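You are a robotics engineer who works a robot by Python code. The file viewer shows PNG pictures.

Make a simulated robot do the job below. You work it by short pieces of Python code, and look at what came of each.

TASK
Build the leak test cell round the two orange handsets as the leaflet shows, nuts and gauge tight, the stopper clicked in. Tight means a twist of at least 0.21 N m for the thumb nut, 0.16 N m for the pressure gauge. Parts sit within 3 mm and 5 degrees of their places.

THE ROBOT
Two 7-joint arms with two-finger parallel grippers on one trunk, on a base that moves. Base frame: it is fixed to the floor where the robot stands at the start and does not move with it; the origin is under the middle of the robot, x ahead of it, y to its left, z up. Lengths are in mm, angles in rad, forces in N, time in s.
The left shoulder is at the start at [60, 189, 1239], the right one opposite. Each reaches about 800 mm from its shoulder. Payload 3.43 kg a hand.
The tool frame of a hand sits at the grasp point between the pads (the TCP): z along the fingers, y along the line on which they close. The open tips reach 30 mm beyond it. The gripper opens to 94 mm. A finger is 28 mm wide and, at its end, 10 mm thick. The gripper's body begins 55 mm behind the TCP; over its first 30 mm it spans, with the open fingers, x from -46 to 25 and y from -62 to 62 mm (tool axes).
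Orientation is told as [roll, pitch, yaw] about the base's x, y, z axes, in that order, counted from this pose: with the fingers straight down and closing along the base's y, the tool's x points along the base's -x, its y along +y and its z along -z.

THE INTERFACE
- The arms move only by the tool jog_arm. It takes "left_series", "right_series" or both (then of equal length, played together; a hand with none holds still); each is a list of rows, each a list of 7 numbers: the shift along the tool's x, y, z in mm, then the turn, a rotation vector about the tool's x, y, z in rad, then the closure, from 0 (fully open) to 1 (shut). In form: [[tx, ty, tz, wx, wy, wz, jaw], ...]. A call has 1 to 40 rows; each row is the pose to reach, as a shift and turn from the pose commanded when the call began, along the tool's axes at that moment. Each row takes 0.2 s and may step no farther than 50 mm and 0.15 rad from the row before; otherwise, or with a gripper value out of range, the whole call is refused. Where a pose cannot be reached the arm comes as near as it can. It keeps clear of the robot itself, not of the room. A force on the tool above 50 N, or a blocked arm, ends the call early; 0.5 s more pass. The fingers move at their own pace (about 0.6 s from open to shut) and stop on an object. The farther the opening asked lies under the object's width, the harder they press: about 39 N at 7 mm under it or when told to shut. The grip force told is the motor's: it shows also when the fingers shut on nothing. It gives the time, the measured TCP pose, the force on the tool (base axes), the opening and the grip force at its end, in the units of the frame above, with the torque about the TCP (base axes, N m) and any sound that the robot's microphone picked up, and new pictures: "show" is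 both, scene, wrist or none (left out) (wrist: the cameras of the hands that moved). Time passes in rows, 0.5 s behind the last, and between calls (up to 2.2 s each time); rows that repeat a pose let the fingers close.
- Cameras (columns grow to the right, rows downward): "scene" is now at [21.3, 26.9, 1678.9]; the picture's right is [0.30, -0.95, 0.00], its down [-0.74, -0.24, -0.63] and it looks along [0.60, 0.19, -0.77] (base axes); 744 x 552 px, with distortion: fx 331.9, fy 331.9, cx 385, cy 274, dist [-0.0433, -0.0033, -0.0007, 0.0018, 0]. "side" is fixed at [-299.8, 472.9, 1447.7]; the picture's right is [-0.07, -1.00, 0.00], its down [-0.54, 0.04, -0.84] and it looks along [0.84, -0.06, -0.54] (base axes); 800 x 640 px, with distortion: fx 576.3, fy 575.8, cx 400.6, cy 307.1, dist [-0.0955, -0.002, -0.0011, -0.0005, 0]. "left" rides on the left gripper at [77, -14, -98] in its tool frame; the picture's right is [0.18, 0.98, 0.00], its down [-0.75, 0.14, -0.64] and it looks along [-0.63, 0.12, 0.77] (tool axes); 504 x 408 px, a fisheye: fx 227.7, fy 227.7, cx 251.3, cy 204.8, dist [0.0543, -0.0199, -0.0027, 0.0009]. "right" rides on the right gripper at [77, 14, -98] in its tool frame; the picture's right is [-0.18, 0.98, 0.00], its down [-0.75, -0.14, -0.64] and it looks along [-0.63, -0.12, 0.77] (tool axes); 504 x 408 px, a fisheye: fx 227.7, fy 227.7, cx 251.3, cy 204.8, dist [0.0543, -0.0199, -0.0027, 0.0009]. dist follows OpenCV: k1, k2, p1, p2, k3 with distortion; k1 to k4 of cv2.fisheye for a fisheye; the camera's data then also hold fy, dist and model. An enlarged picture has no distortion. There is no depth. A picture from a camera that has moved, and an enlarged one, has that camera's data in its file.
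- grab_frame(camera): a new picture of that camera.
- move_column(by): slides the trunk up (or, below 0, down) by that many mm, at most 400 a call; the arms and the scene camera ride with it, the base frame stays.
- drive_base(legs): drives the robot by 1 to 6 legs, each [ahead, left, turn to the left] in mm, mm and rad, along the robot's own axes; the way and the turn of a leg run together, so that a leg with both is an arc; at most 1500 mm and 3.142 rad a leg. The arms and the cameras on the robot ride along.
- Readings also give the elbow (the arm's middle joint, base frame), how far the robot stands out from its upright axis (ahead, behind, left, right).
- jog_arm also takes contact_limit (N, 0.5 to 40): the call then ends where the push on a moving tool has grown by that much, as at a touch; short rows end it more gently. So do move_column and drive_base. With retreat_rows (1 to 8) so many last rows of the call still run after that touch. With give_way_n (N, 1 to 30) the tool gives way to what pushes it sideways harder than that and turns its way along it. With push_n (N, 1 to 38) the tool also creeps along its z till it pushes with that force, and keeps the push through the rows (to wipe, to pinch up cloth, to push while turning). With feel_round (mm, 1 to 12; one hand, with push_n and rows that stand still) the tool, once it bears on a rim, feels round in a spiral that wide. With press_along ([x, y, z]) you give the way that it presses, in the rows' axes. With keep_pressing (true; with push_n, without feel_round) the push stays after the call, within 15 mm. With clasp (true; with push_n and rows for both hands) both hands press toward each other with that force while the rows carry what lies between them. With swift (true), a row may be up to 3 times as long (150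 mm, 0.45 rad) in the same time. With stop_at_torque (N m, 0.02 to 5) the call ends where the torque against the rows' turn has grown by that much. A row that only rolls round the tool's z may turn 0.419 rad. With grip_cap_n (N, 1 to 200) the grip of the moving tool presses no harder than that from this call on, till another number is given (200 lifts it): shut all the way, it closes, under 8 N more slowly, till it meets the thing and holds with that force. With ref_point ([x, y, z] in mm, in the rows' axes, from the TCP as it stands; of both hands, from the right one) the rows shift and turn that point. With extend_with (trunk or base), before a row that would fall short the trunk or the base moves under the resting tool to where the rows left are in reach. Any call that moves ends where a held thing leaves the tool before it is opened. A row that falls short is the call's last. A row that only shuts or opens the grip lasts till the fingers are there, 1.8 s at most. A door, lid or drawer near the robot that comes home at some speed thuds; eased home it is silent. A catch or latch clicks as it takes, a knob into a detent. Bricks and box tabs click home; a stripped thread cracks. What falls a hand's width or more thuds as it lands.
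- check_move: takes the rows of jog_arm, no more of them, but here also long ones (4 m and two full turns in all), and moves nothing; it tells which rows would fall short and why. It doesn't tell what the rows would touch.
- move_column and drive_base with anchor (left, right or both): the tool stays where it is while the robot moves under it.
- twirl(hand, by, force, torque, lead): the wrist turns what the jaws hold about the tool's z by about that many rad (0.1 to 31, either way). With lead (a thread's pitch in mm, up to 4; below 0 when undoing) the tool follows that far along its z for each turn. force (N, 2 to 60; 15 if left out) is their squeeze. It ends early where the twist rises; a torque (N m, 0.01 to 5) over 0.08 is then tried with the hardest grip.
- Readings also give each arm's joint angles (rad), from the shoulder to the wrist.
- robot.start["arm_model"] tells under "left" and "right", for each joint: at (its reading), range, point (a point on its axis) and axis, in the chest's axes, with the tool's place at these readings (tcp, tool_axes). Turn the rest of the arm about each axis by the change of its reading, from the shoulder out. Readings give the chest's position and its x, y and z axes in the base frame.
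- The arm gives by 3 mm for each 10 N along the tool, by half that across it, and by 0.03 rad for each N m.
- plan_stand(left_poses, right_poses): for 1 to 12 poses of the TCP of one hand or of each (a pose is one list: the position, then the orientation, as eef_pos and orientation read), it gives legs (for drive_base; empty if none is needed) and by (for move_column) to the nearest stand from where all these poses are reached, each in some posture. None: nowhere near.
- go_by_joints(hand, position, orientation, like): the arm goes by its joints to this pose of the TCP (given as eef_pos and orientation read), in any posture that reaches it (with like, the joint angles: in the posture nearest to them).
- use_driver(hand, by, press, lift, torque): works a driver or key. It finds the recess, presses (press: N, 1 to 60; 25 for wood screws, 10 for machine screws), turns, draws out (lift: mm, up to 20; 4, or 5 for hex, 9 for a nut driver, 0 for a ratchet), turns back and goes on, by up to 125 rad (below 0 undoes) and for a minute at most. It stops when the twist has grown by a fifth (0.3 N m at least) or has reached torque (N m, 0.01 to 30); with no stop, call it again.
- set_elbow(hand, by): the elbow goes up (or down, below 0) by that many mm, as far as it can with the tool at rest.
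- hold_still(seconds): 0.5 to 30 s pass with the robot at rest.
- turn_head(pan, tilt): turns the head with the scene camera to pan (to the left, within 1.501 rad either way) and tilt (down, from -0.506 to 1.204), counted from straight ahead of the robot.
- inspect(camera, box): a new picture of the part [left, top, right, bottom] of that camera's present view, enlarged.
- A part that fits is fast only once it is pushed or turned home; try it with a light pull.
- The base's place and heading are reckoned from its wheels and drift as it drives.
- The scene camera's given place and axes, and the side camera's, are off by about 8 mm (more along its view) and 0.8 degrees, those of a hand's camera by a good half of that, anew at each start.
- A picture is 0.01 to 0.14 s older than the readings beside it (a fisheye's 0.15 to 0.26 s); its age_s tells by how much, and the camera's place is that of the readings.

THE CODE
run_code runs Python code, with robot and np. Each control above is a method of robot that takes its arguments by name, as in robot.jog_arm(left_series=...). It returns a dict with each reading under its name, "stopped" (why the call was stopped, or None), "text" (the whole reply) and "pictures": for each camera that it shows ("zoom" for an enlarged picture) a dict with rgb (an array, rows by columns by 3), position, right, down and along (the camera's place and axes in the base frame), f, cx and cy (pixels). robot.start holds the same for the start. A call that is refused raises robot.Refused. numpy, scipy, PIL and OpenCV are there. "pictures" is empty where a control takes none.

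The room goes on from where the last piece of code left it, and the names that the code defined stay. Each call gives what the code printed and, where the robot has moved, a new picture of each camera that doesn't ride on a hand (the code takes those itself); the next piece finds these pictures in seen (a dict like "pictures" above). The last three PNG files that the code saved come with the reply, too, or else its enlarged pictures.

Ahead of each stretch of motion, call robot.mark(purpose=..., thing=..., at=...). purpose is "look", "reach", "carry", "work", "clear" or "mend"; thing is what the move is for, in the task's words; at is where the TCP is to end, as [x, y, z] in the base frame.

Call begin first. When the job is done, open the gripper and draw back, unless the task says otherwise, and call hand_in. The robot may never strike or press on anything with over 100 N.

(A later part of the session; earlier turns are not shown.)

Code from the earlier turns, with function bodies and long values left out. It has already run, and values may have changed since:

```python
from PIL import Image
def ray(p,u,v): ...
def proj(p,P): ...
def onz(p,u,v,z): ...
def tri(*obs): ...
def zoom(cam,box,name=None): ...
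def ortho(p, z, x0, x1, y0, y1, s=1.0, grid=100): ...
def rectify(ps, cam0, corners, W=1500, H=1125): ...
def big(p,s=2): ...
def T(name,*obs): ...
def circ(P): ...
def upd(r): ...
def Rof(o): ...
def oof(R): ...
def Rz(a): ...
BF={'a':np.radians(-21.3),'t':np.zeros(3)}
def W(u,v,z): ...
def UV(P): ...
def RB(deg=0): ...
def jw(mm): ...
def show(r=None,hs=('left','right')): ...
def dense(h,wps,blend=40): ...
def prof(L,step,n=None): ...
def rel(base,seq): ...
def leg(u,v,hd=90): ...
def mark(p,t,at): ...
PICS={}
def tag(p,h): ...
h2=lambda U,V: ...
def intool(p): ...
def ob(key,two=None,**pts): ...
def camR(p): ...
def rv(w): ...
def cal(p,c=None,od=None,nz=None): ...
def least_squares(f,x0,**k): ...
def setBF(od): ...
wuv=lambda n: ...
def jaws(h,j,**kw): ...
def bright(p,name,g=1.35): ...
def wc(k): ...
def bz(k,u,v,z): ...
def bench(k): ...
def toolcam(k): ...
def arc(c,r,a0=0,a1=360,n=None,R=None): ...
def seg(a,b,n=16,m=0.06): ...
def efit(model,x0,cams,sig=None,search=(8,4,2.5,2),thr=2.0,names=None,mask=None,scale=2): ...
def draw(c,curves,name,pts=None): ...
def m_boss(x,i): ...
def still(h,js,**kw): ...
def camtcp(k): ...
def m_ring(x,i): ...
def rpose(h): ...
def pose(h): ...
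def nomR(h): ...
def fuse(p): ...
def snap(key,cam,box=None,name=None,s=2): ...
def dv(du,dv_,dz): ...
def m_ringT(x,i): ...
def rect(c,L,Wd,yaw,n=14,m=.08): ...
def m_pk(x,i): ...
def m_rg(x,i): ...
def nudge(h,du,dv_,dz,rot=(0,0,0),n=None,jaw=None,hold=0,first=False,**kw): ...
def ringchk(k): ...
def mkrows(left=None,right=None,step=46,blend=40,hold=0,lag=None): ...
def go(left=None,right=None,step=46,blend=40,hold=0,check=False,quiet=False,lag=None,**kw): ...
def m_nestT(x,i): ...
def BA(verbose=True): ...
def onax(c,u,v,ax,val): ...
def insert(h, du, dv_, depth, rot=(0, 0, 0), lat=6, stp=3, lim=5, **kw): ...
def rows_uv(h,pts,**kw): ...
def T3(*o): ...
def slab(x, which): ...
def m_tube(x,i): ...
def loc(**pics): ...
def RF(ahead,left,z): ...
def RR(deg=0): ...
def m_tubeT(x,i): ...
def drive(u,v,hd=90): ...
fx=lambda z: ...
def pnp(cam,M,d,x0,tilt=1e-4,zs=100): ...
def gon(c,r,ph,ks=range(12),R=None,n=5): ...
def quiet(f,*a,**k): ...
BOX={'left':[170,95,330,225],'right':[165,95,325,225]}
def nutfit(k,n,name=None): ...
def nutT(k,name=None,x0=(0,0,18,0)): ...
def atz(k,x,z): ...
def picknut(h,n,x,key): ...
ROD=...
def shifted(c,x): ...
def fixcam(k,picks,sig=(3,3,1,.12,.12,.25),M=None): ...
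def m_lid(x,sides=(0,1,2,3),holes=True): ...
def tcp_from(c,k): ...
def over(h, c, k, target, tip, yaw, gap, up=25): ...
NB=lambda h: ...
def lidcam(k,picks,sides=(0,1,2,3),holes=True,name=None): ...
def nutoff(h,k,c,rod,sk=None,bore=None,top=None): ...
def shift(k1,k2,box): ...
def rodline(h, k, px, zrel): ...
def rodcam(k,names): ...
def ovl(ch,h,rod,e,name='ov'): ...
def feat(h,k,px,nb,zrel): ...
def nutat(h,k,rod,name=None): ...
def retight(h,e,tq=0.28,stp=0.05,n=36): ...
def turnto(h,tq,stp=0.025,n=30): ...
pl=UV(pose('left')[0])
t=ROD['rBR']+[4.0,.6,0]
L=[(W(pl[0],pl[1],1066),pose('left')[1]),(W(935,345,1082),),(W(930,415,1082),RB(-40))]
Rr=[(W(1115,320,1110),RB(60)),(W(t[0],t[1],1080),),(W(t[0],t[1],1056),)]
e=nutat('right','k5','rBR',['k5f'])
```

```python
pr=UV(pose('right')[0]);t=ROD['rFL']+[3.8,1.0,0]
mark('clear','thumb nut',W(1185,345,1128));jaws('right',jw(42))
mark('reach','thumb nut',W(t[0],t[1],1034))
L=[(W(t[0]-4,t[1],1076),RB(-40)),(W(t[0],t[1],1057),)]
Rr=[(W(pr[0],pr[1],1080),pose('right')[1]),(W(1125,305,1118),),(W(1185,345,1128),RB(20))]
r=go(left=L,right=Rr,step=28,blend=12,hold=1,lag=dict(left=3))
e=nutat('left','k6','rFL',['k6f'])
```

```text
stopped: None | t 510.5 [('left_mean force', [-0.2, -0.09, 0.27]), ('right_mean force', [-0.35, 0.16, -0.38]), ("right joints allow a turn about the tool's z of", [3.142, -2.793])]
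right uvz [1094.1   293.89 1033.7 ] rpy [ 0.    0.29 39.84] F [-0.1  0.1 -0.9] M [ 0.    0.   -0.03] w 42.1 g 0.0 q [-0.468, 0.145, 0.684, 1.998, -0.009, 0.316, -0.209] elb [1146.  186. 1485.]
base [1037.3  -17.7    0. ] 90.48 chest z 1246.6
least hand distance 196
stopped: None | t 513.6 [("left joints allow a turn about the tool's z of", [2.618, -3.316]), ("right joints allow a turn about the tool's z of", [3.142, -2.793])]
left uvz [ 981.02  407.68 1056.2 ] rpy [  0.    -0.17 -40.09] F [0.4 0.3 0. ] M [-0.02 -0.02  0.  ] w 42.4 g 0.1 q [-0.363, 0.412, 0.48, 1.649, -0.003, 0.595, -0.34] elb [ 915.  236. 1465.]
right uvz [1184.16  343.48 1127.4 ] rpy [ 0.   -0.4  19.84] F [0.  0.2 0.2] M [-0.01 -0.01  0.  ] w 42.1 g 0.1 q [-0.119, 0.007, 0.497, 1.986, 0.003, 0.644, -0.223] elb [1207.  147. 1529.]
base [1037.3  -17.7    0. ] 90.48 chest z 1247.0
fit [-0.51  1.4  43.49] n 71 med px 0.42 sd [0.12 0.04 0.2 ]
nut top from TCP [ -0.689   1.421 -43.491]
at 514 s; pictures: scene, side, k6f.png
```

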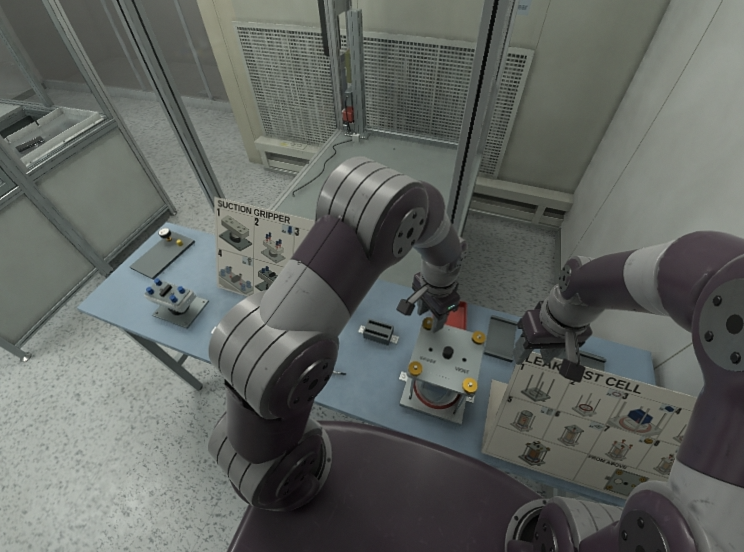

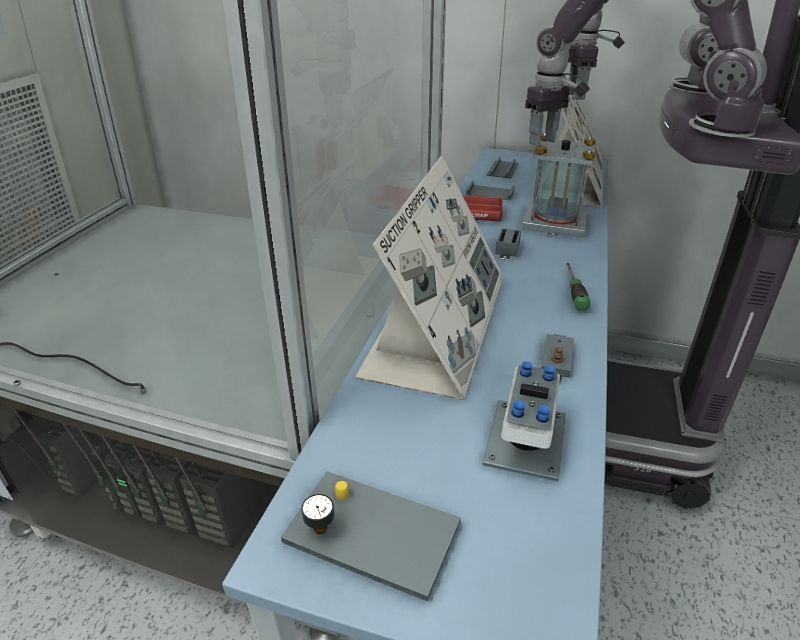

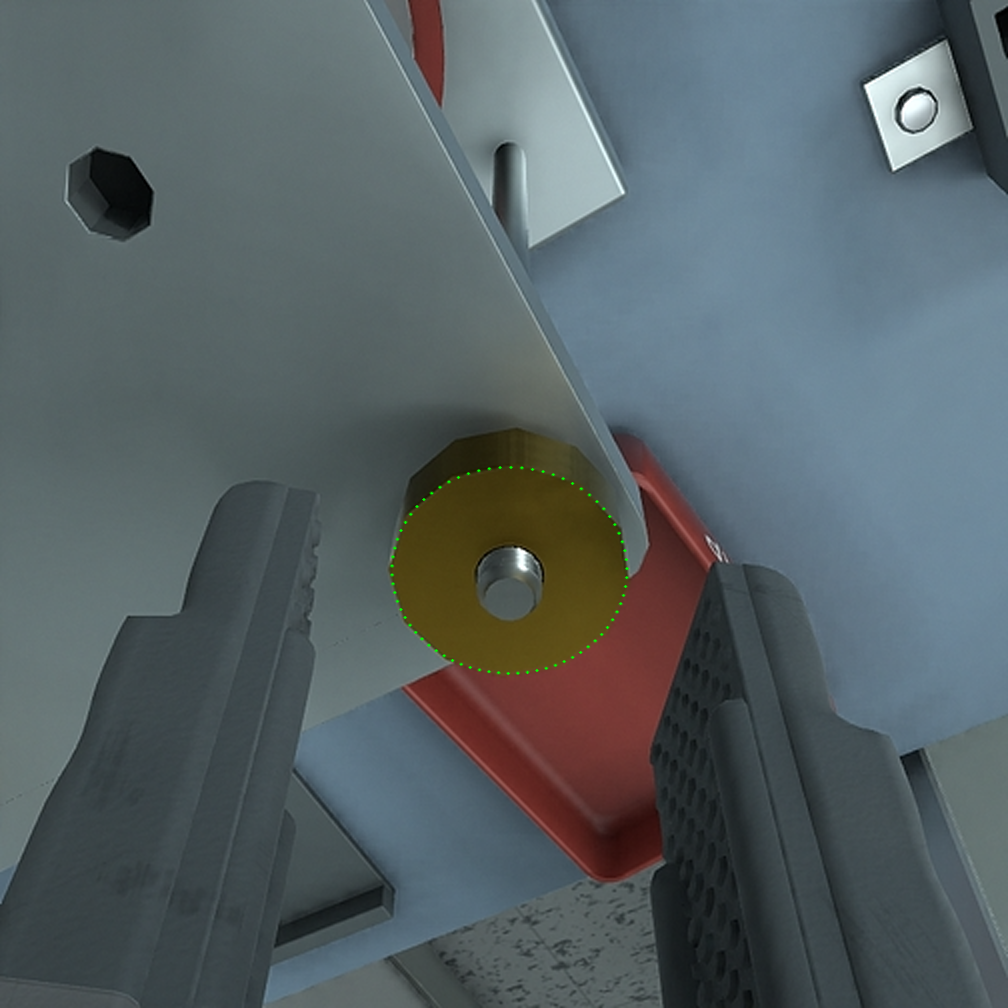

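```python
r=retight('left',e*[1.2,.8,1]+[0,0,2],tq=0.32,stp=0.03,n=36)
snap('k6b','left',BOX['left'],'k6b');a1=nutT('k6b',None,x0=(0,0,19,7));a00=efit(lambda x,i:gon(x[:3],14.58,x[3]),[-.5,1.4,43.5,7],[toolcam('k6')],search=(7,4,3,2))
snap('g_s','side',[285,465,365,545],'g_s')
```

```text
stopped: None | t 514.7 [("left joints allow a turn about the tool's z of", [2.618, -3.316])]
left uvz [ 978.97  410.45 1034.1 ] rpy [  0.    -0.06 -40.09] F [ 0.2  0.3 -0.3] M [-0.    0.04  0.01] w 36.8 g 0.1 q [-0.358, 0.459, 0.501, 1.63, -0.002, 0.548, -0.347] elb [ 921.  248. 1449.]
base [1037.3  -17.7    0. ] 90.48 chest z 1247.0
stopped: None | t 515.2 [('left_mean force', [0.58, -1.18, 0.28]), ('right_mean force', [0.0, -0.12, -0.38]), ("left joints allow a turn about the tool's z of", [2.618, -3.316])]
left uvz [ 979.66  409.42 1032.7 ] rpy [  0.     0.   -39.86] F [ 0.6 -1.4  0.1] M [0.   0.14 0.12] w 28.4 g 38.8 q [-0.358, 0.459, 0.503, 1.632, 0.0, 0.548, -0.347] elb [ 921.  248. 1449.]
base [1037.3  -17.8    0. ] 90.48 chest z 1246.9
stopped: stopped in row 3 (left hand): the torque grew by the amount asked; the commanded pose is now the measured one | t 516.1 [("left joints allow a turn about the tool's z of", [2.618, -3.316]), ('stopped in row 3 (left hand)', 'the torque grew by the amount asked; the commanded pose is now the measured one')]
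left uvz [ 979.69  409.64 1032.7 ] rpy [ -0.06   0.06 -40.49] F [-0.   0.3  0.3] M [ 0.09  0.1  -0.05] w 28.4 g 38.8 q [-0.358, 0.461, 0.501, 1.63, 0.002, 0.552, -0.36] elb [ 919.  247. 1451.]
base [1037.3  -17.7    0. ] 90.48 chest z 1247.0
turned [0.001 0.001 0.011]
fit [ 0.35 -0.23 19.07  5.95] n 64 med px 0.14 sd [0.11 0.03 0.16 0.63]
fit [ 0.27  1.24 42.18  7.54] n 60 med px 0.06 sd [0.1  0.03 0.17 0.58]
at 516 s; pictures: scene, side, k6b.png, g_s.png
```

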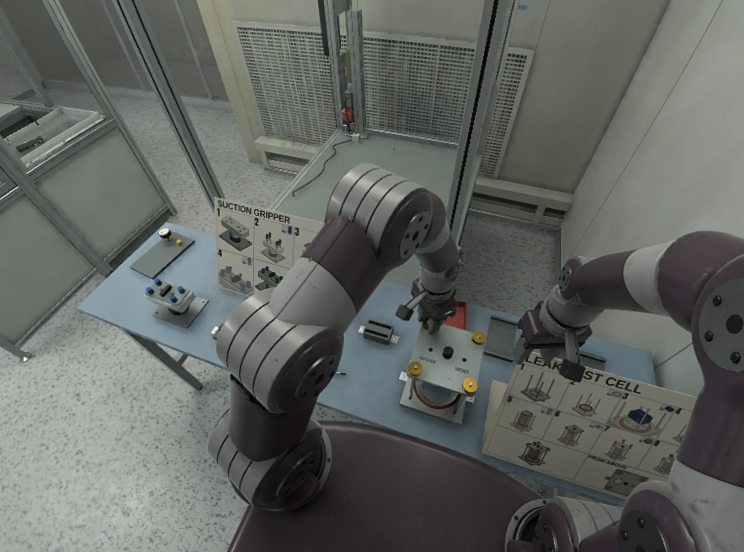

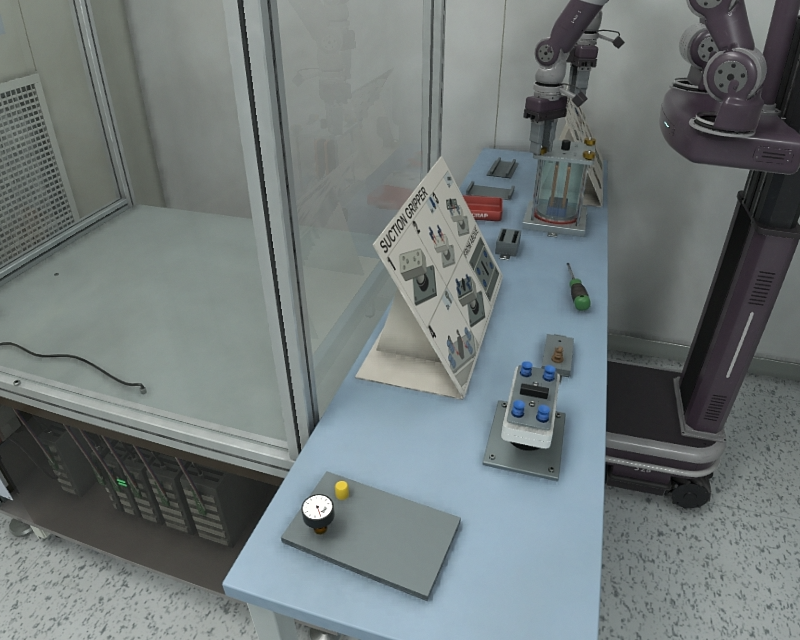

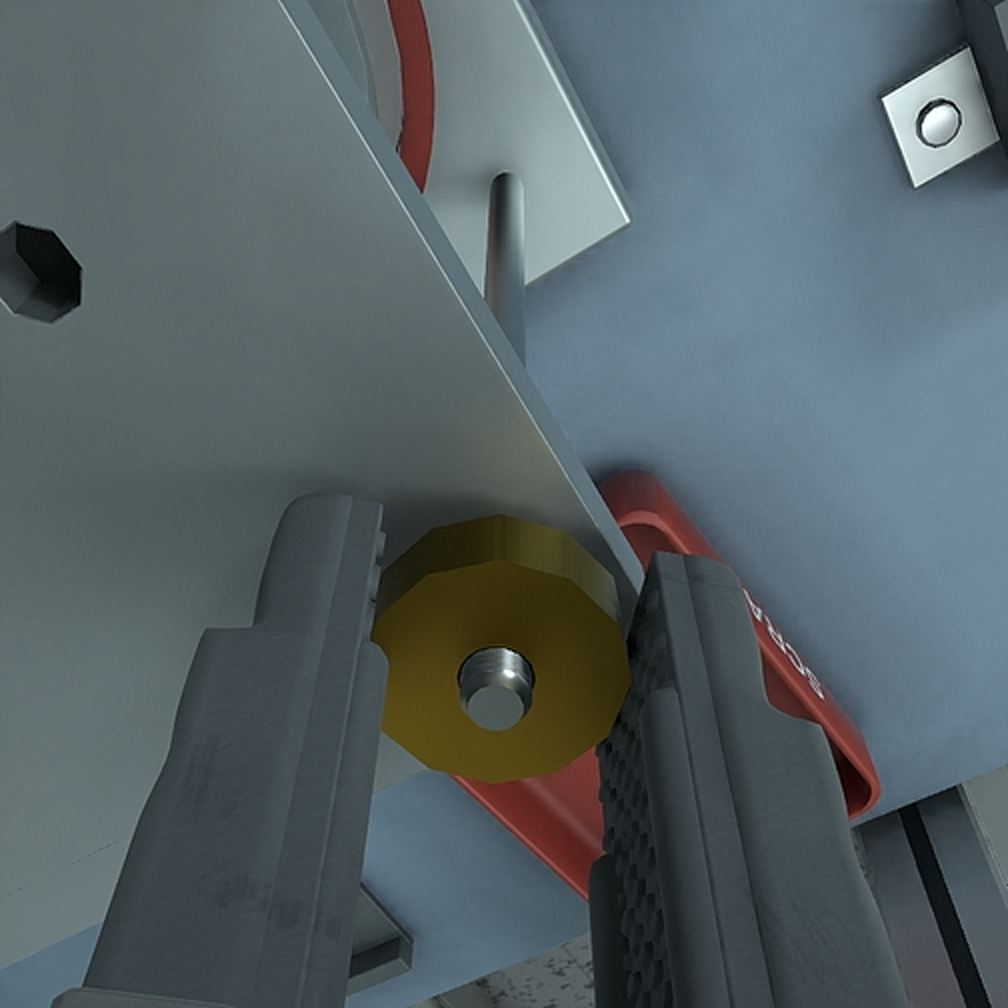

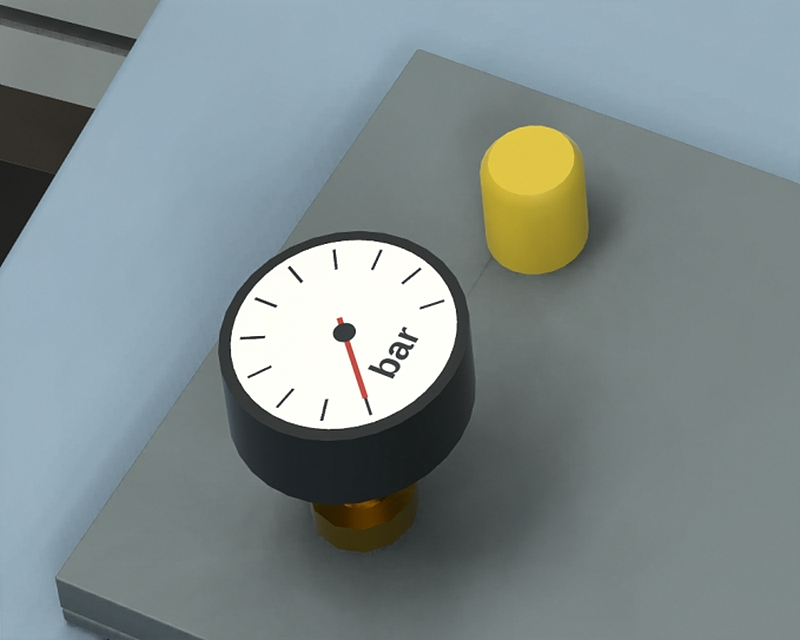

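```python
pl=UV(pose('left')[0]);tg=W(915,400,1108)
mark('clear','thumb nut',tg);jaws('left',jw(42))
r=go(left=[(W(pl[0],pl[1],1068),pose('left')[1]),(tg,RB(-20),jw(54))],step=30,blend=10)
assert r['stopped'] is None
snap('lid7','scene',[385,308,505,398])
mark('reach','pressure gauge',W(-42.6,566.3,871))
r=drive(112,-10)
snap('t4l','left',None,'t4l');ct=bench('t4l');print({n:(2*proj(ct,wuv(n))[0]).round(0) for n in('gauge','stop','ta','tb','tc','td','s1','s2')})
```

```text
stopped: None | t 516.7 [('left_mean force', [0.39, -0.04, -0.53]), ('right_mean force', [0.24, -0.07, -0.14]), ("left joints allow a turn about the tool's z of", [2.618, -3.316])]
left uvz [ 979.25  409.38 1032.9 ] rpy [ -0.06   0.06 -40.49] F [-0.3  0.6  0. ] M [ 0.    0.02 -0.01] w 42.8 g 0.0 q [-0.358, 0.459, 0.501, 1.63, 0.002, 0.553, -0.358] elb [ 919.  247. 1451.]
base [1037.2  -17.7    0. ] 90.48 chest z 1247.0
stopped: None | t 518.9 [("left joints allow a turn about the tool's z of", [2.793, -3.142])]
left uvz [ 915.43  400.17 1108.7 ] rpy [ -0.34  -0.06 -20.04] F [0.5 0.4 0.1] M [-0.03  0.01 -0.02] w 54.4 g 0.1 q [-0.199, 0.243, 0.45, 1.759, 0.007, 0.686, -0.166] elb [ 877.  205. 1502.]
base [1037.3  -17.7    0. ] 90.48 chest z 1247.0
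stopped: None | t 523.9 []
left uvz [  14.64  397.15 1108.2 ] rpy [ -0.11  -0.11 -19.4 ] F [ 0.9  0.3 -0.5] M [-0.01  0.01 -0.01] w 54.4 g 0.0 q [-0.197, 0.244, 0.449, 1.758, 0.007, 0.688, -0.168] elb [ -24.  197. 1501.]
right uvz [ 286.27  345.42 1128.4 ] rpy [ 0.17 -0.46 20.64] F [-0.2  0.2  0.4] M [-0.   -0.02  0.01] w 42.1 g 0.1 q [-0.117, 0.009, 0.497, 1.984, 0.003, 0.644, -0.223] elb [ 310.  151. 1527.]
base [136.9 -19.9   0. ] 91.22 chest z 1246.0
{'gauge': array([588., 367.]), 'stop': array([524., 354.]), 'ta': array([627., 186.]), 'tb': array([608., 374.]), 'tc': array([498., 377.]), 'td': array([488., 187.]), 's1': array([324.,  95.]), 's2': array([350., 189.])}
at 524 s; pictures: scene, side, t4l.png
```

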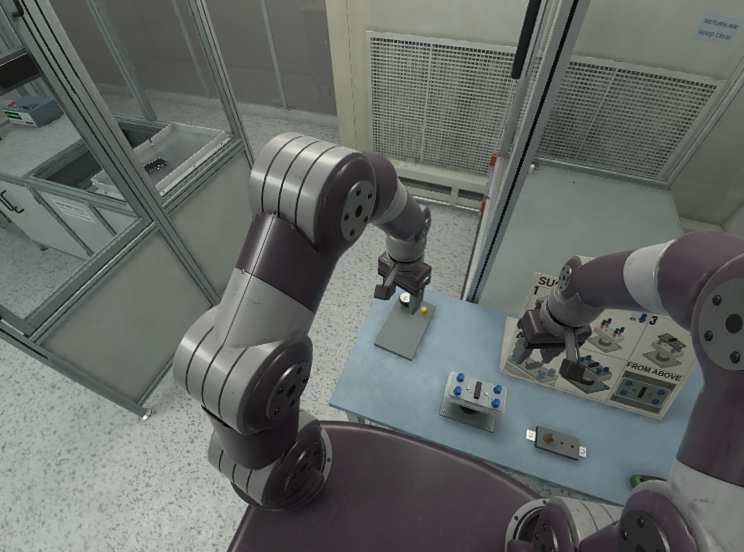

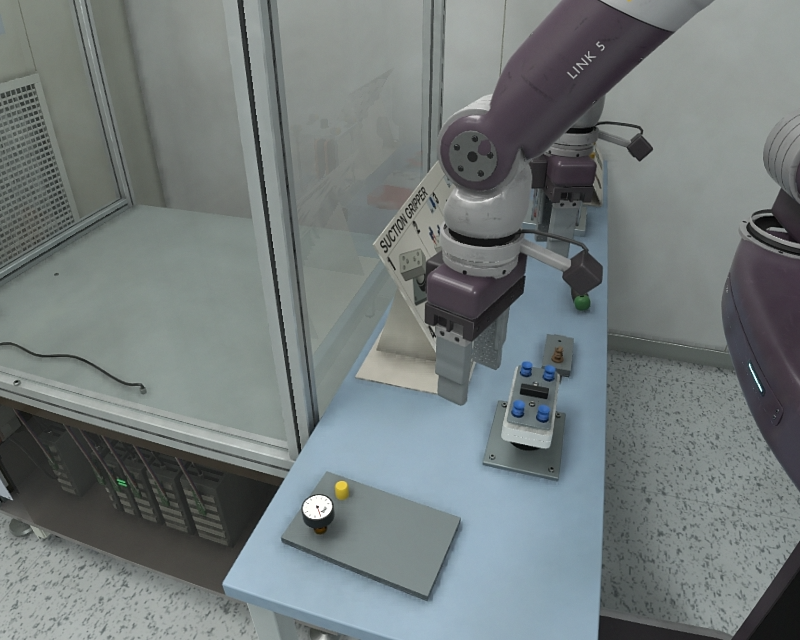

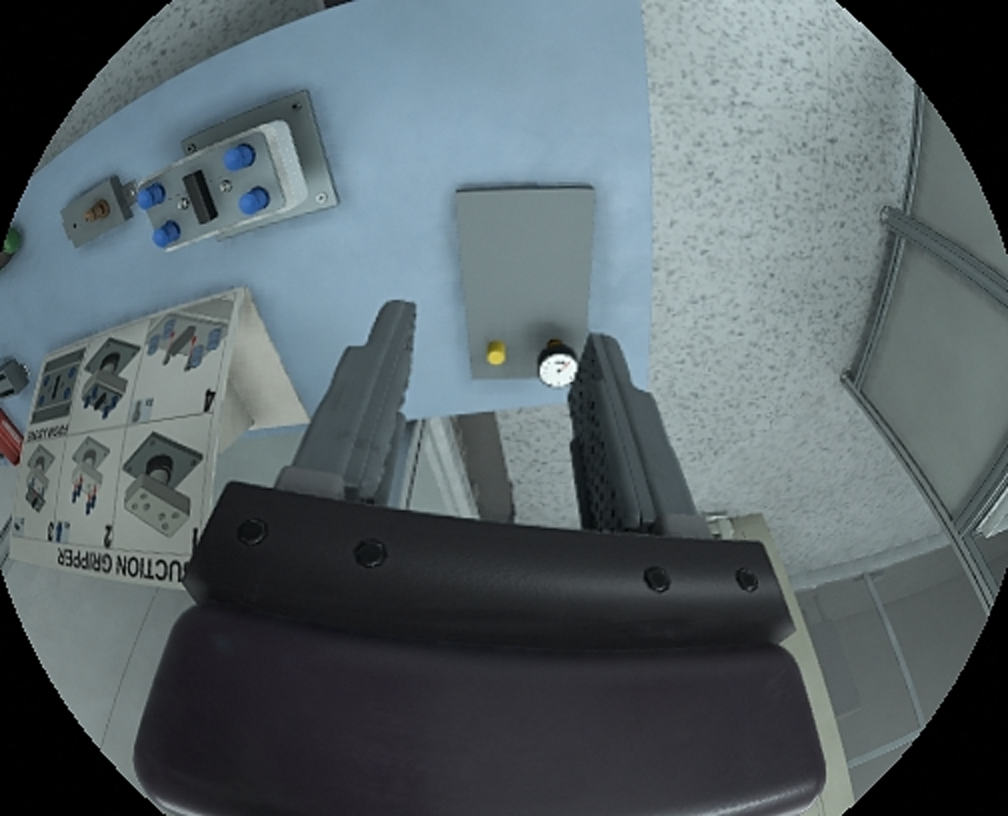

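```python
loc(t4l=dict(gauge=(558,369.5),stop=(496,357),ta=(594,188),td=(456,191),tc=(472,379),s1=(296,106),s2=(321,198)))
show()
G=wuv('gauge');S=wuv('stop')
L=[(W(G[0],G[1],950),RB(-20),jw(54)),(W(G[0],G[1],871),)]
go(left=L,check=True)
print(robot.plan_stand(left_poses=[[*map(float,W(G[0],G[1],871)),*map(float,oof(RB(-20)))]],right_poses=[[*map(float,W(S[0],S[1],z)),*map(float,oof(RB(20)))] for z in(846,900)])['text'])
gs=bench('g_s')
xg=efit(lambda x,i:[arc(x[:3],x[3],0,355,72)],[*G,18],[gs],sig=(3,3,.3,2),search=(10,6,3,2))
xg2=efit(lambda x,i:[arc(xg[:3],x[0],-80,80,40)],[20],[gs],search=(6,4,3,2))
xs=efit(lambda x,i:[arc(x[:3],x[3],0,355,36)],[*S,7.5],[gs],sig=(3,3,.3,2),search=(6,4,3,2),names=['sf'])
```

```text
odo [ 2.305 17.457 -0.031] res [ 0.6  0.6  0.   0.2  0.6  0.1 -0.6  0.4  0.3  0.4 -1.  -0.4  0.  -0.7]
left uvz [ -13.8   397.86 1108.81] rpy [ -0.18  -0.05 -19.48] F [ 0.9  0.3 -0.5] M [-0.01  0.01 -0.01] w 54.4 g 0.0 q [-0.197, 0.244, 0.449, 1.758, 0.007, 0.688, -0.168] elb [ -53.  198. 1501.]
right uvz [ 257.58  345.51 1128.4 ] rpy [ 0.17 -0.46 20.51] F [-0.2  0.2  0.4] M [-0.   -0.02  0.01] w 42.1 g 0.1 q [-0.117, 0.009, 0.497, 1.984, 0.003, 0.644, -0.223] elb [ 281.  151. 1527.]
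base [107.3 -19.5   0. ] 91.08 chest z 1246.0
9 rows; every row is in reach
legs: [[300.0, -75.0, 0.0]]
by: 0.0
fit [-42.55 566.57 856.39  18.03] n 72 med px 0.05 sd [0.21 0.12 0.3  0.01]
fit [19.84] n 37 med px 0.23 sd [0.02]
fit [ 17.24 559.95 830.99   7.5 ] n 34 med px 0.08 sd [0.23 0.11 0.3  0.02]
at 524 s; pictures: scene, side, sf.png
```

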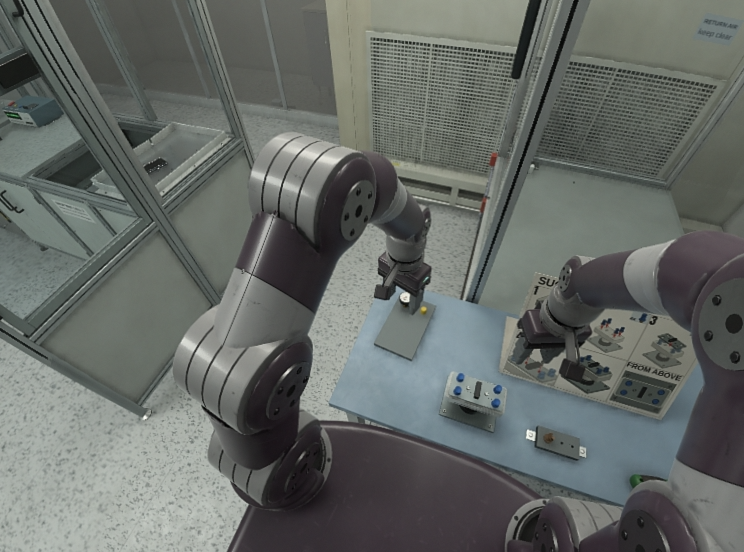

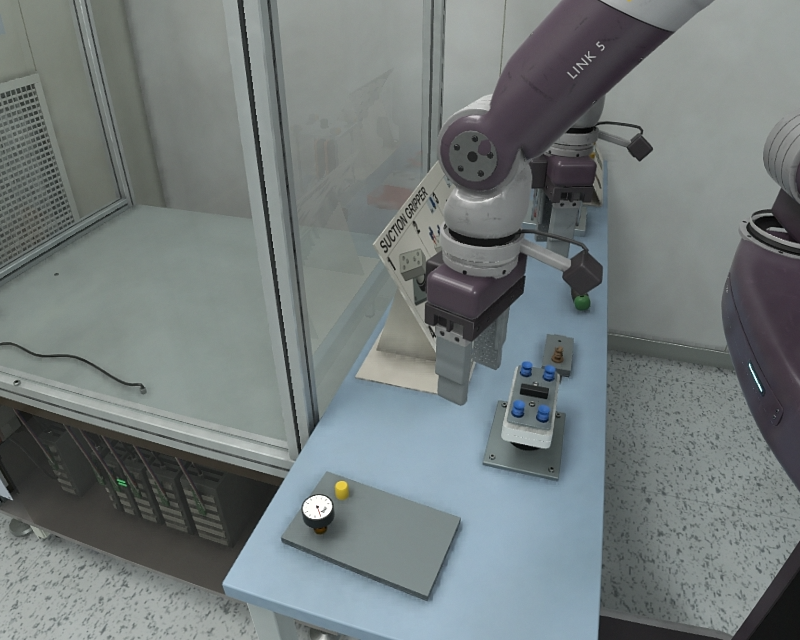

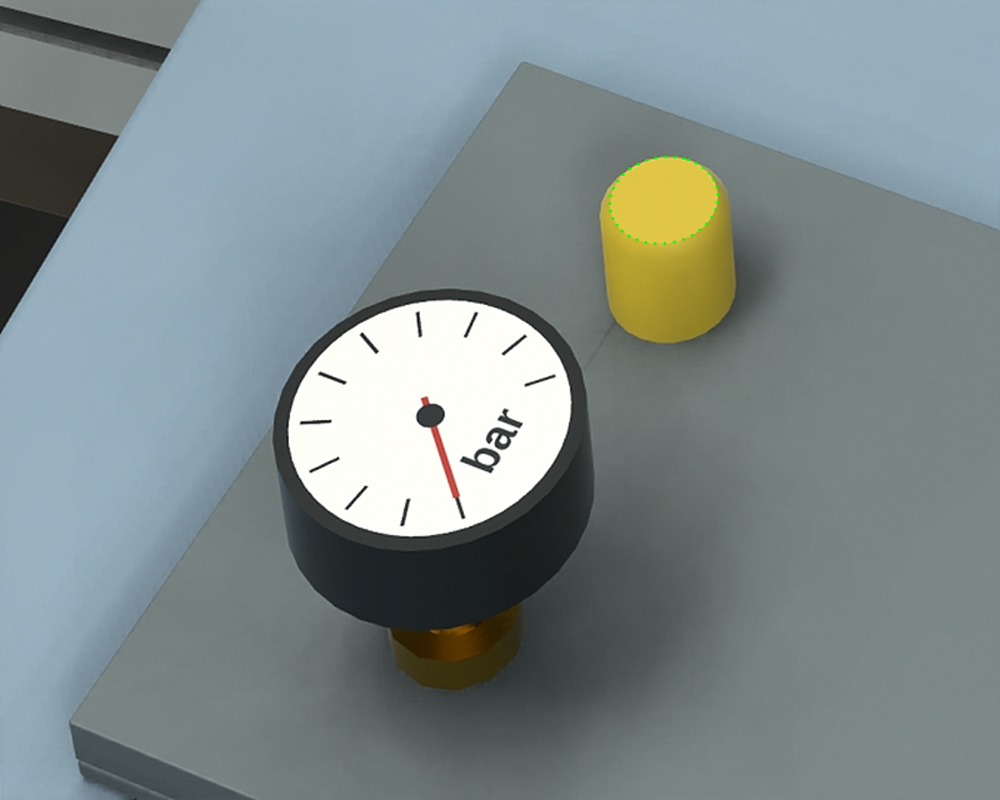

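```python
Rr=[(W(130,420,1060),RB(20)),(W(S[0],S[1],930),RB(20),jw(32)),(W(S[0],S[1],846),)]
go(right=Rr,check=True)
print(robot.plan_stand(right_poses=[[*map(float,W(S[0],S[1],z)),*map(float,oof(RB(20)))] for z in(846,880)])['text'])
am=robot.start['arm_model']['right'];print(am)
Image.fromarray(robot.start['pictures']['scene']['rgb']).resize((1116,828),Image.BICUBIC).save('st.png')
snap('und','scene',[300,360,620,552],'und')
print([k for k in PICS if PICS[k]['cam']=='scene'])
```

```text
13 rows; right hand would fall short: row 10, 11, 12, 13 (row 10: joint 6 at its end (1 is at the shoulder); short by 21.0 mm and 0.0 rad; no clear posture reaches the last pose from here; it does with the base 71.0 mm ahead and 71.0 to the left; it does with the tool turned by [0.524, 0.0, 0.0] rad about the base axes; with extend_with the robot looks for a place from which the rows are in reach)
legs: [[75.0, 0.0, 0.0], [0.0, 0.0, 0.524]]
by: 0.0
{'at': [-0.04555, 0.60598, 0.33999, 1.76016, -0.00017, 0.43511, 0.04555], 'range': [[-2.25147, 2.25147], [-0.31416, 2.70526], [-0.45379, 1.65806], [0.03491, 2.56563], [-2.86234, 2.86234], [-2.00713, 0.95993], [-3.00197, 3.00197]], 'point': [[58.5, -189.9, -99.7], [58.4, -190.0, 0.3], [148.6, -186.0, 130.9], [297.4, -179.3, 195.8], [365.4, -176.1, 132.1], [443.1, -172.5, -34.6], [443.2, -172.4, -104.6]], 'axis': [[0.0013, 0.001, -1.0], [-0.0456, 0.999, 0.0009], [-0.0456, 0.999, 0.0009], [-0.0456, 0.999, 0.0009], [0.4226, 0.0201, -0.9061], [-0.0457, 0.999, 0.0008], [0.0016, 0.0009, -1.0]], 'slides': [False, False, False, False, False, False, False], 'tcp': [443.4, -172.3, -239.6], 'tool_axes': [[-1.0, -0.0001, -0.0016], [-0.0001, 1.0, 0.0009], [0.0016, 0.0009, -1.0]]}
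['sc1a', 'sc1', 'zs_base', 'zs_gas', 'zs_hs', 'zs_mid', 'sc2a', 'sc2b', 'sc2c', 'sc2d', 'sc3', 'sc4', 'sc5', 'sc6', 'sc7', 'sc8', 'sc9', 'sc10', 'sc11', 'sc12', 'sc13', 'm0s', 'n2h', 't3', 'c4s', 'n3h', 'n4h', 'ph0', 'lid7', 'und']
at 524 s; pictures: scene, side, st.png, und.png
```

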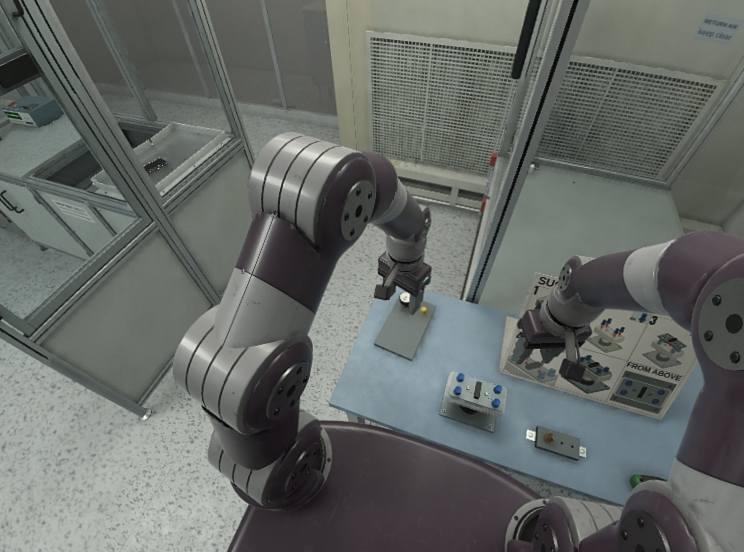

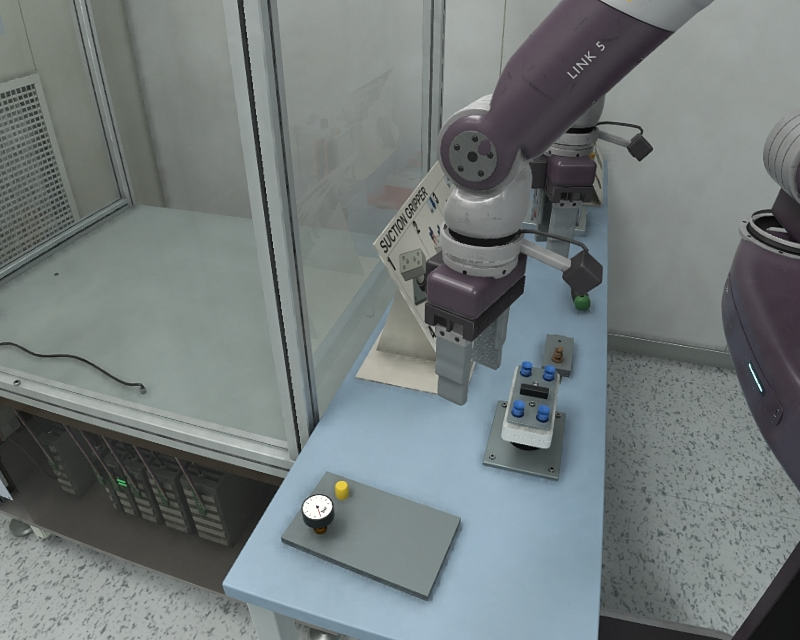

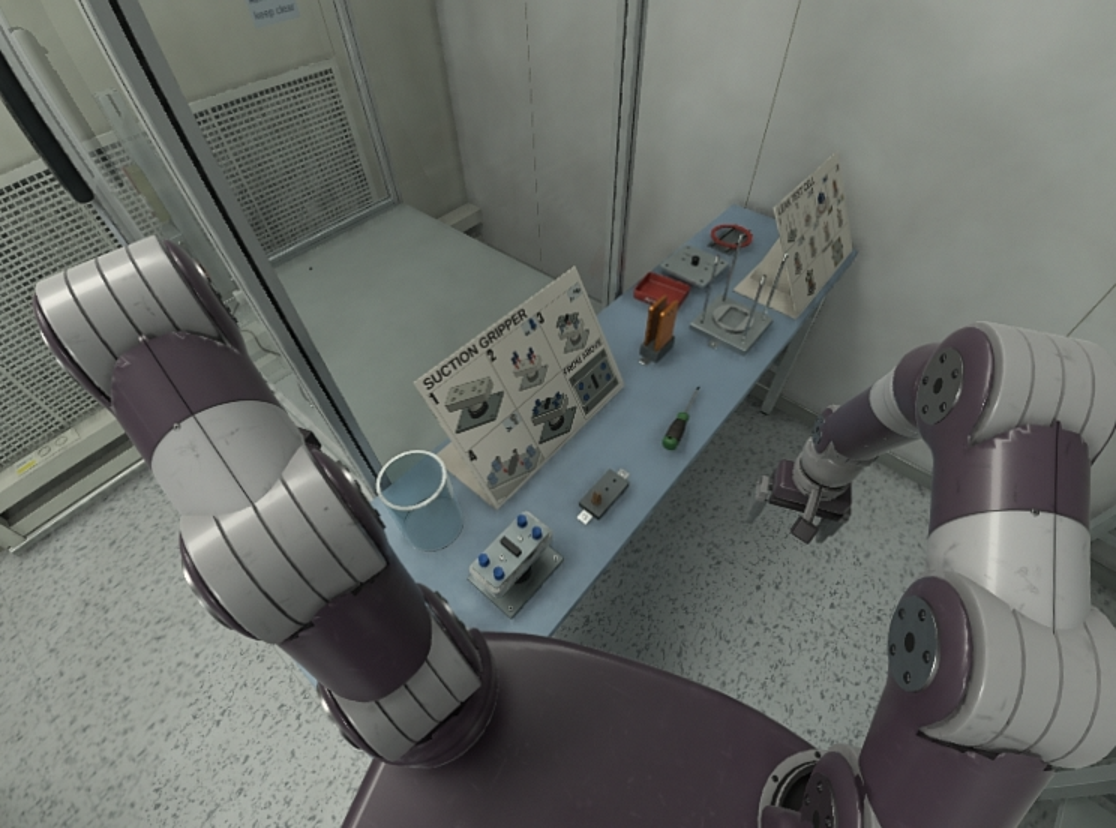

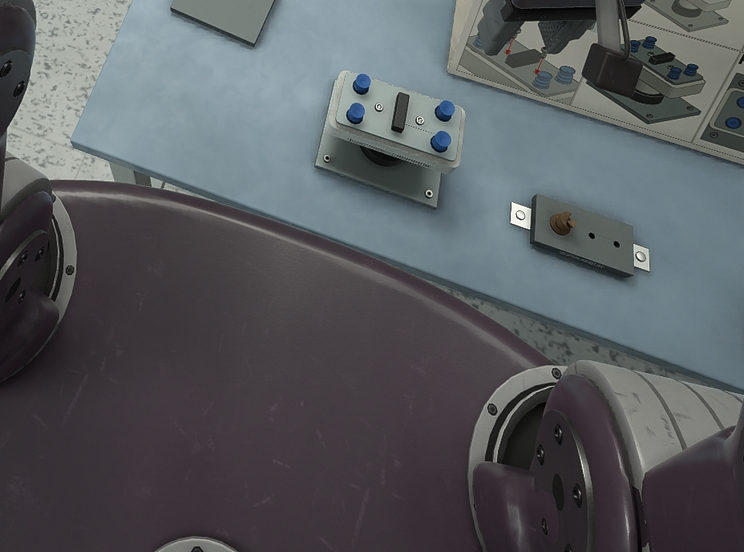

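```python
G=np.array([-42.55,566.5,856.4])
mark('reach','pressure gauge',W(G[0],G[1],871))
L=[(W(G[0],G[1],945),RB(-20),jw(54)),(W(G[0],G[1],897),)]
r=go(left=L,step=38,blend=30,hold=1)
GB={'left':[165,100,335,260],'right':[165,100,335,260]}
def circT(h,k,rad,x0,name=None,sig=(6,6,2),search=(30,14,6,3,2),box=None,a=(0,355)):
    snap(k,h,box or GB[h]);x=efit(lambda x,i:[arc(x,rad,a[0],a[1],72)],x0,[toolcam(k)],sig=sig,search=search,names=name)
    print('from TCP uvz',Rz(-BF['a'])@pose(h)[1]@x);return x
p,R=pose('left');x=circT('left','g1',18.03,R.T@(W(*G)-p),['g1f'])
```

```text
stopped: None | t 526.3 [("left joints allow a turn about the tool's z of", [2.618, -3.142])]
left uvz [-42.52 566.21 898.4 ] rpy [ -0.11   0.17 -19.94] F [-0.3  0.2 -0.3] M [ 0.01 -0.01 -0.02] w 54.4 g 0.0 q [-0.089, 1.271, 0.241, 0.836, 0.003, 0.796, -0.281] elb [ -60.  347. 1269.]
base [107.4 -19.6   0. ] 91.08 chest z 1246.3
fit [-1.53  1.56 43.53] n 72 med px 0.11 sd [0.08 0.03 0.14]
from TCP uvz [ -0.863   1.78  -43.539]
at 526 s; pictures: scene, side, g1f.png
```

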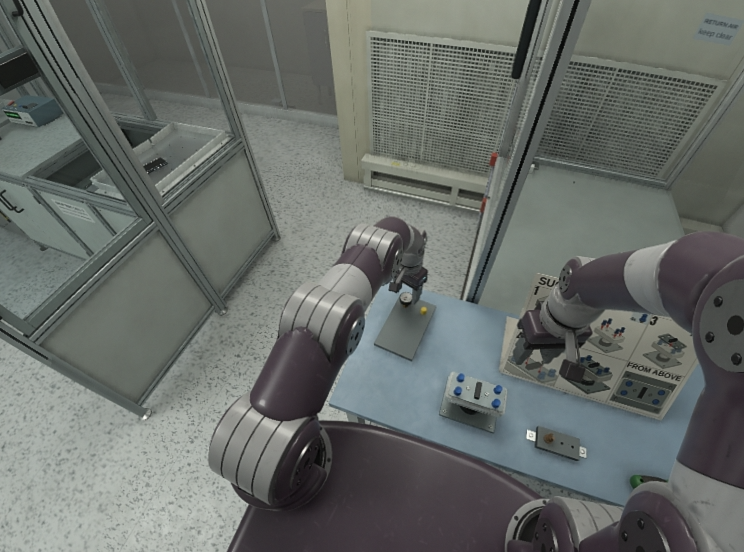

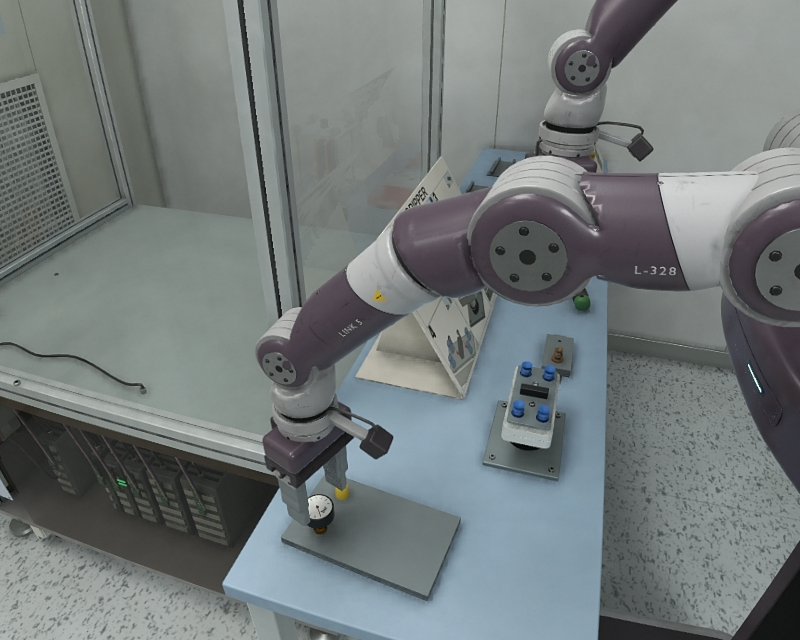

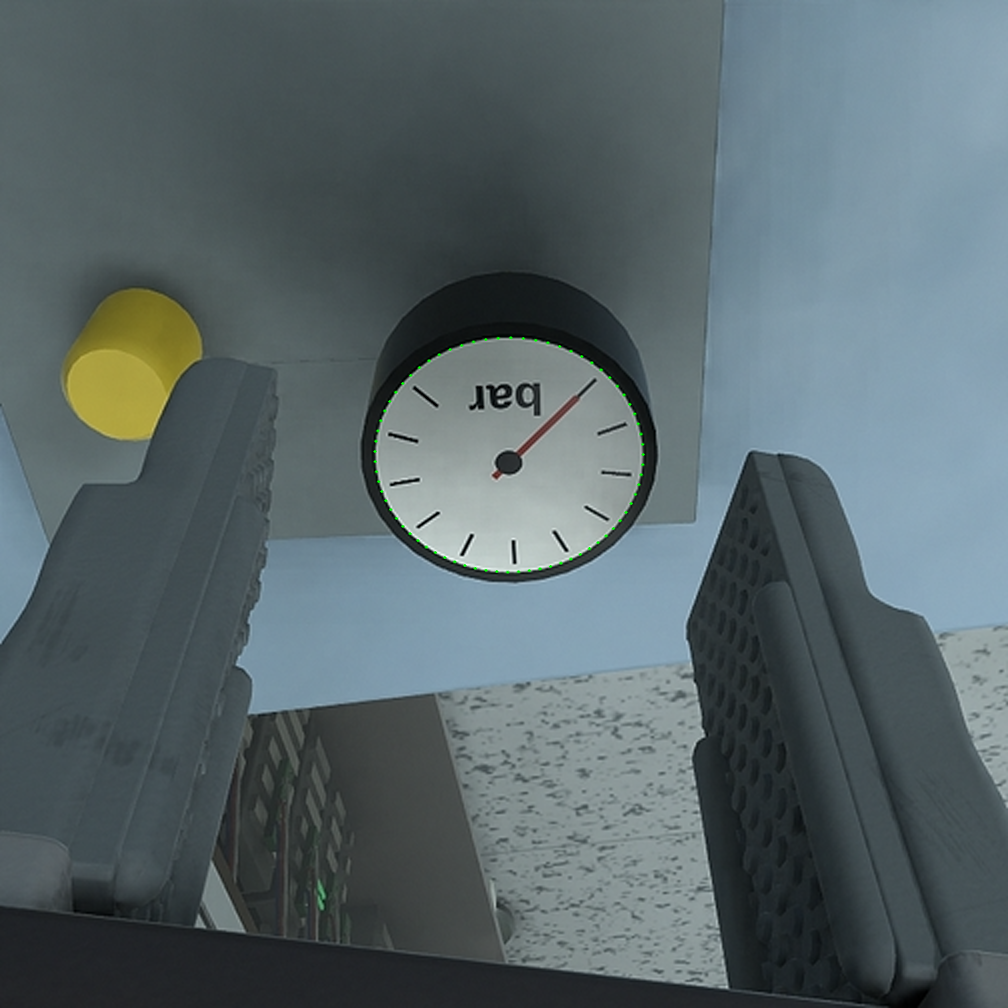

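```python
r=nudge('left',-0.6,1.3,-28,n=3,first=True,jaw=jw(48),hold=1)
x=circT('left','g2',18.03,[0,0,15],['g2f'])
```

```text
stopped: None | t 527.3 [("left joints allow a turn about the tool's z of", [2.618, -3.142])]
left uvz [-44.05 566.94 868.8 ] rpy [  0.06   0.06 -20.  ] F [-0.3  0.6 -0.2] M [-0.03 -0.   -0.02] w 47.6 g 0.1 q [-0.087, 1.37, 0.218, 0.764, 0.0, 0.787, -0.281] elb [ -61.  349. 1243.]
base [107.4 -19.6   0. ] 91.08 chest z 1246.3
fit [ 4.04  0.07 10.44] n 55 med px 0.48 sd [0.11 0.04 0.15]
from TCP uvz [ -1.454  -3.778 -10.436]
at 527 s; pictures: scene, side, g2f.png
```

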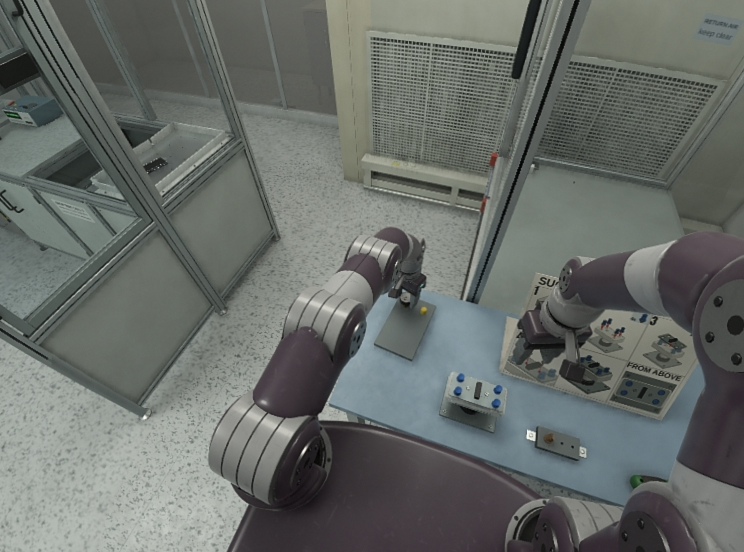

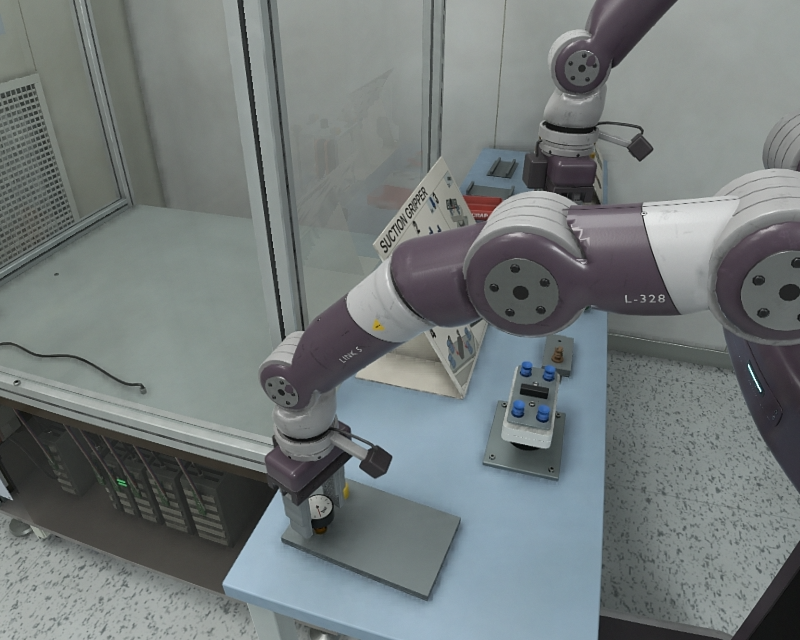

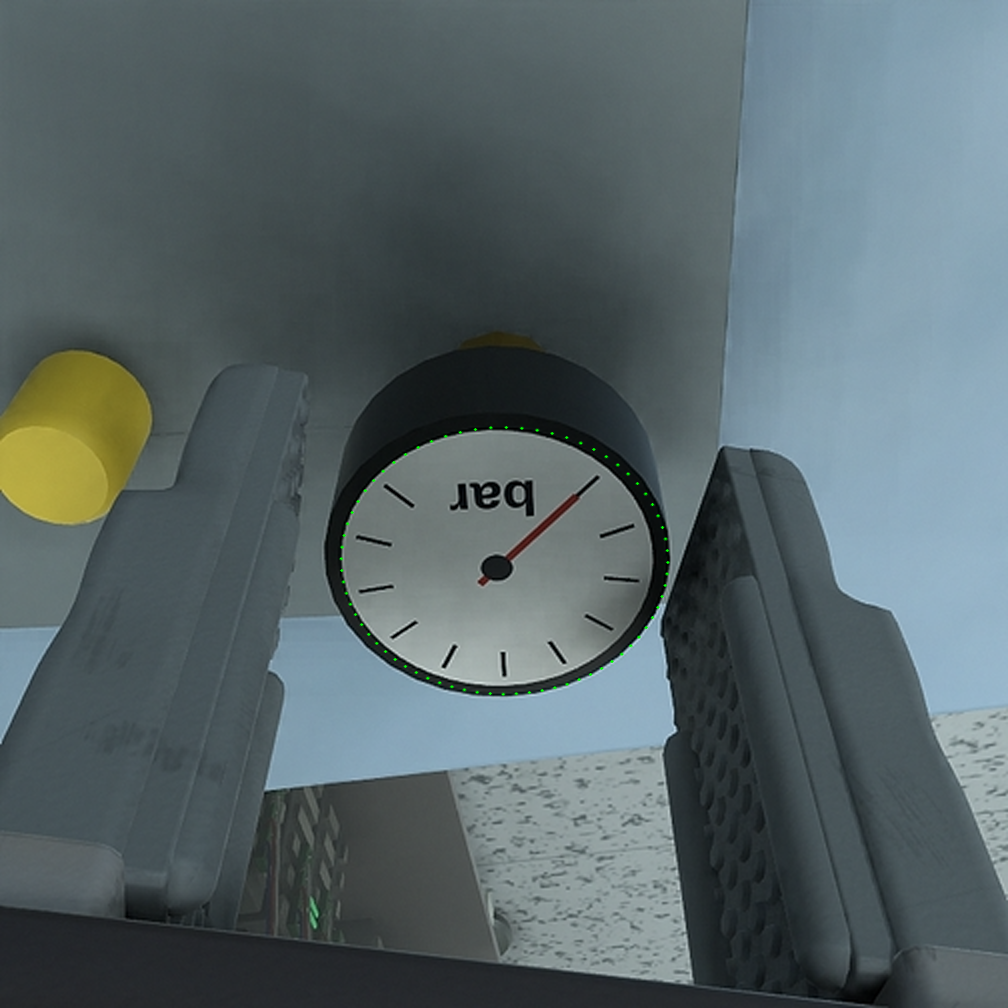

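```python
def refit(h,k,rad,px,z,name=None):
    c=toolcam(k);x0=onz(c,*h2(*px),z);x=efit(lambda x,i:[arc(x,rad,0,355,72)],x0,[c],sig=(6,6,3),search=(4,3,2),names=name)
    print('from TCP uvz',Rz(-BF['a'])@pose(h)[1]@x);return x
x=refit('left','g2',18.03,(497,566),14.5)
```

```text
fit [ 0.58 -0.18 15.86] n 72 med px 0.06 sd [0.07 0.02 0.1 ]
from TCP uvz [ -0.04   -0.622 -15.857]
at 527 s; pictures: none, as the robot has not moved
```

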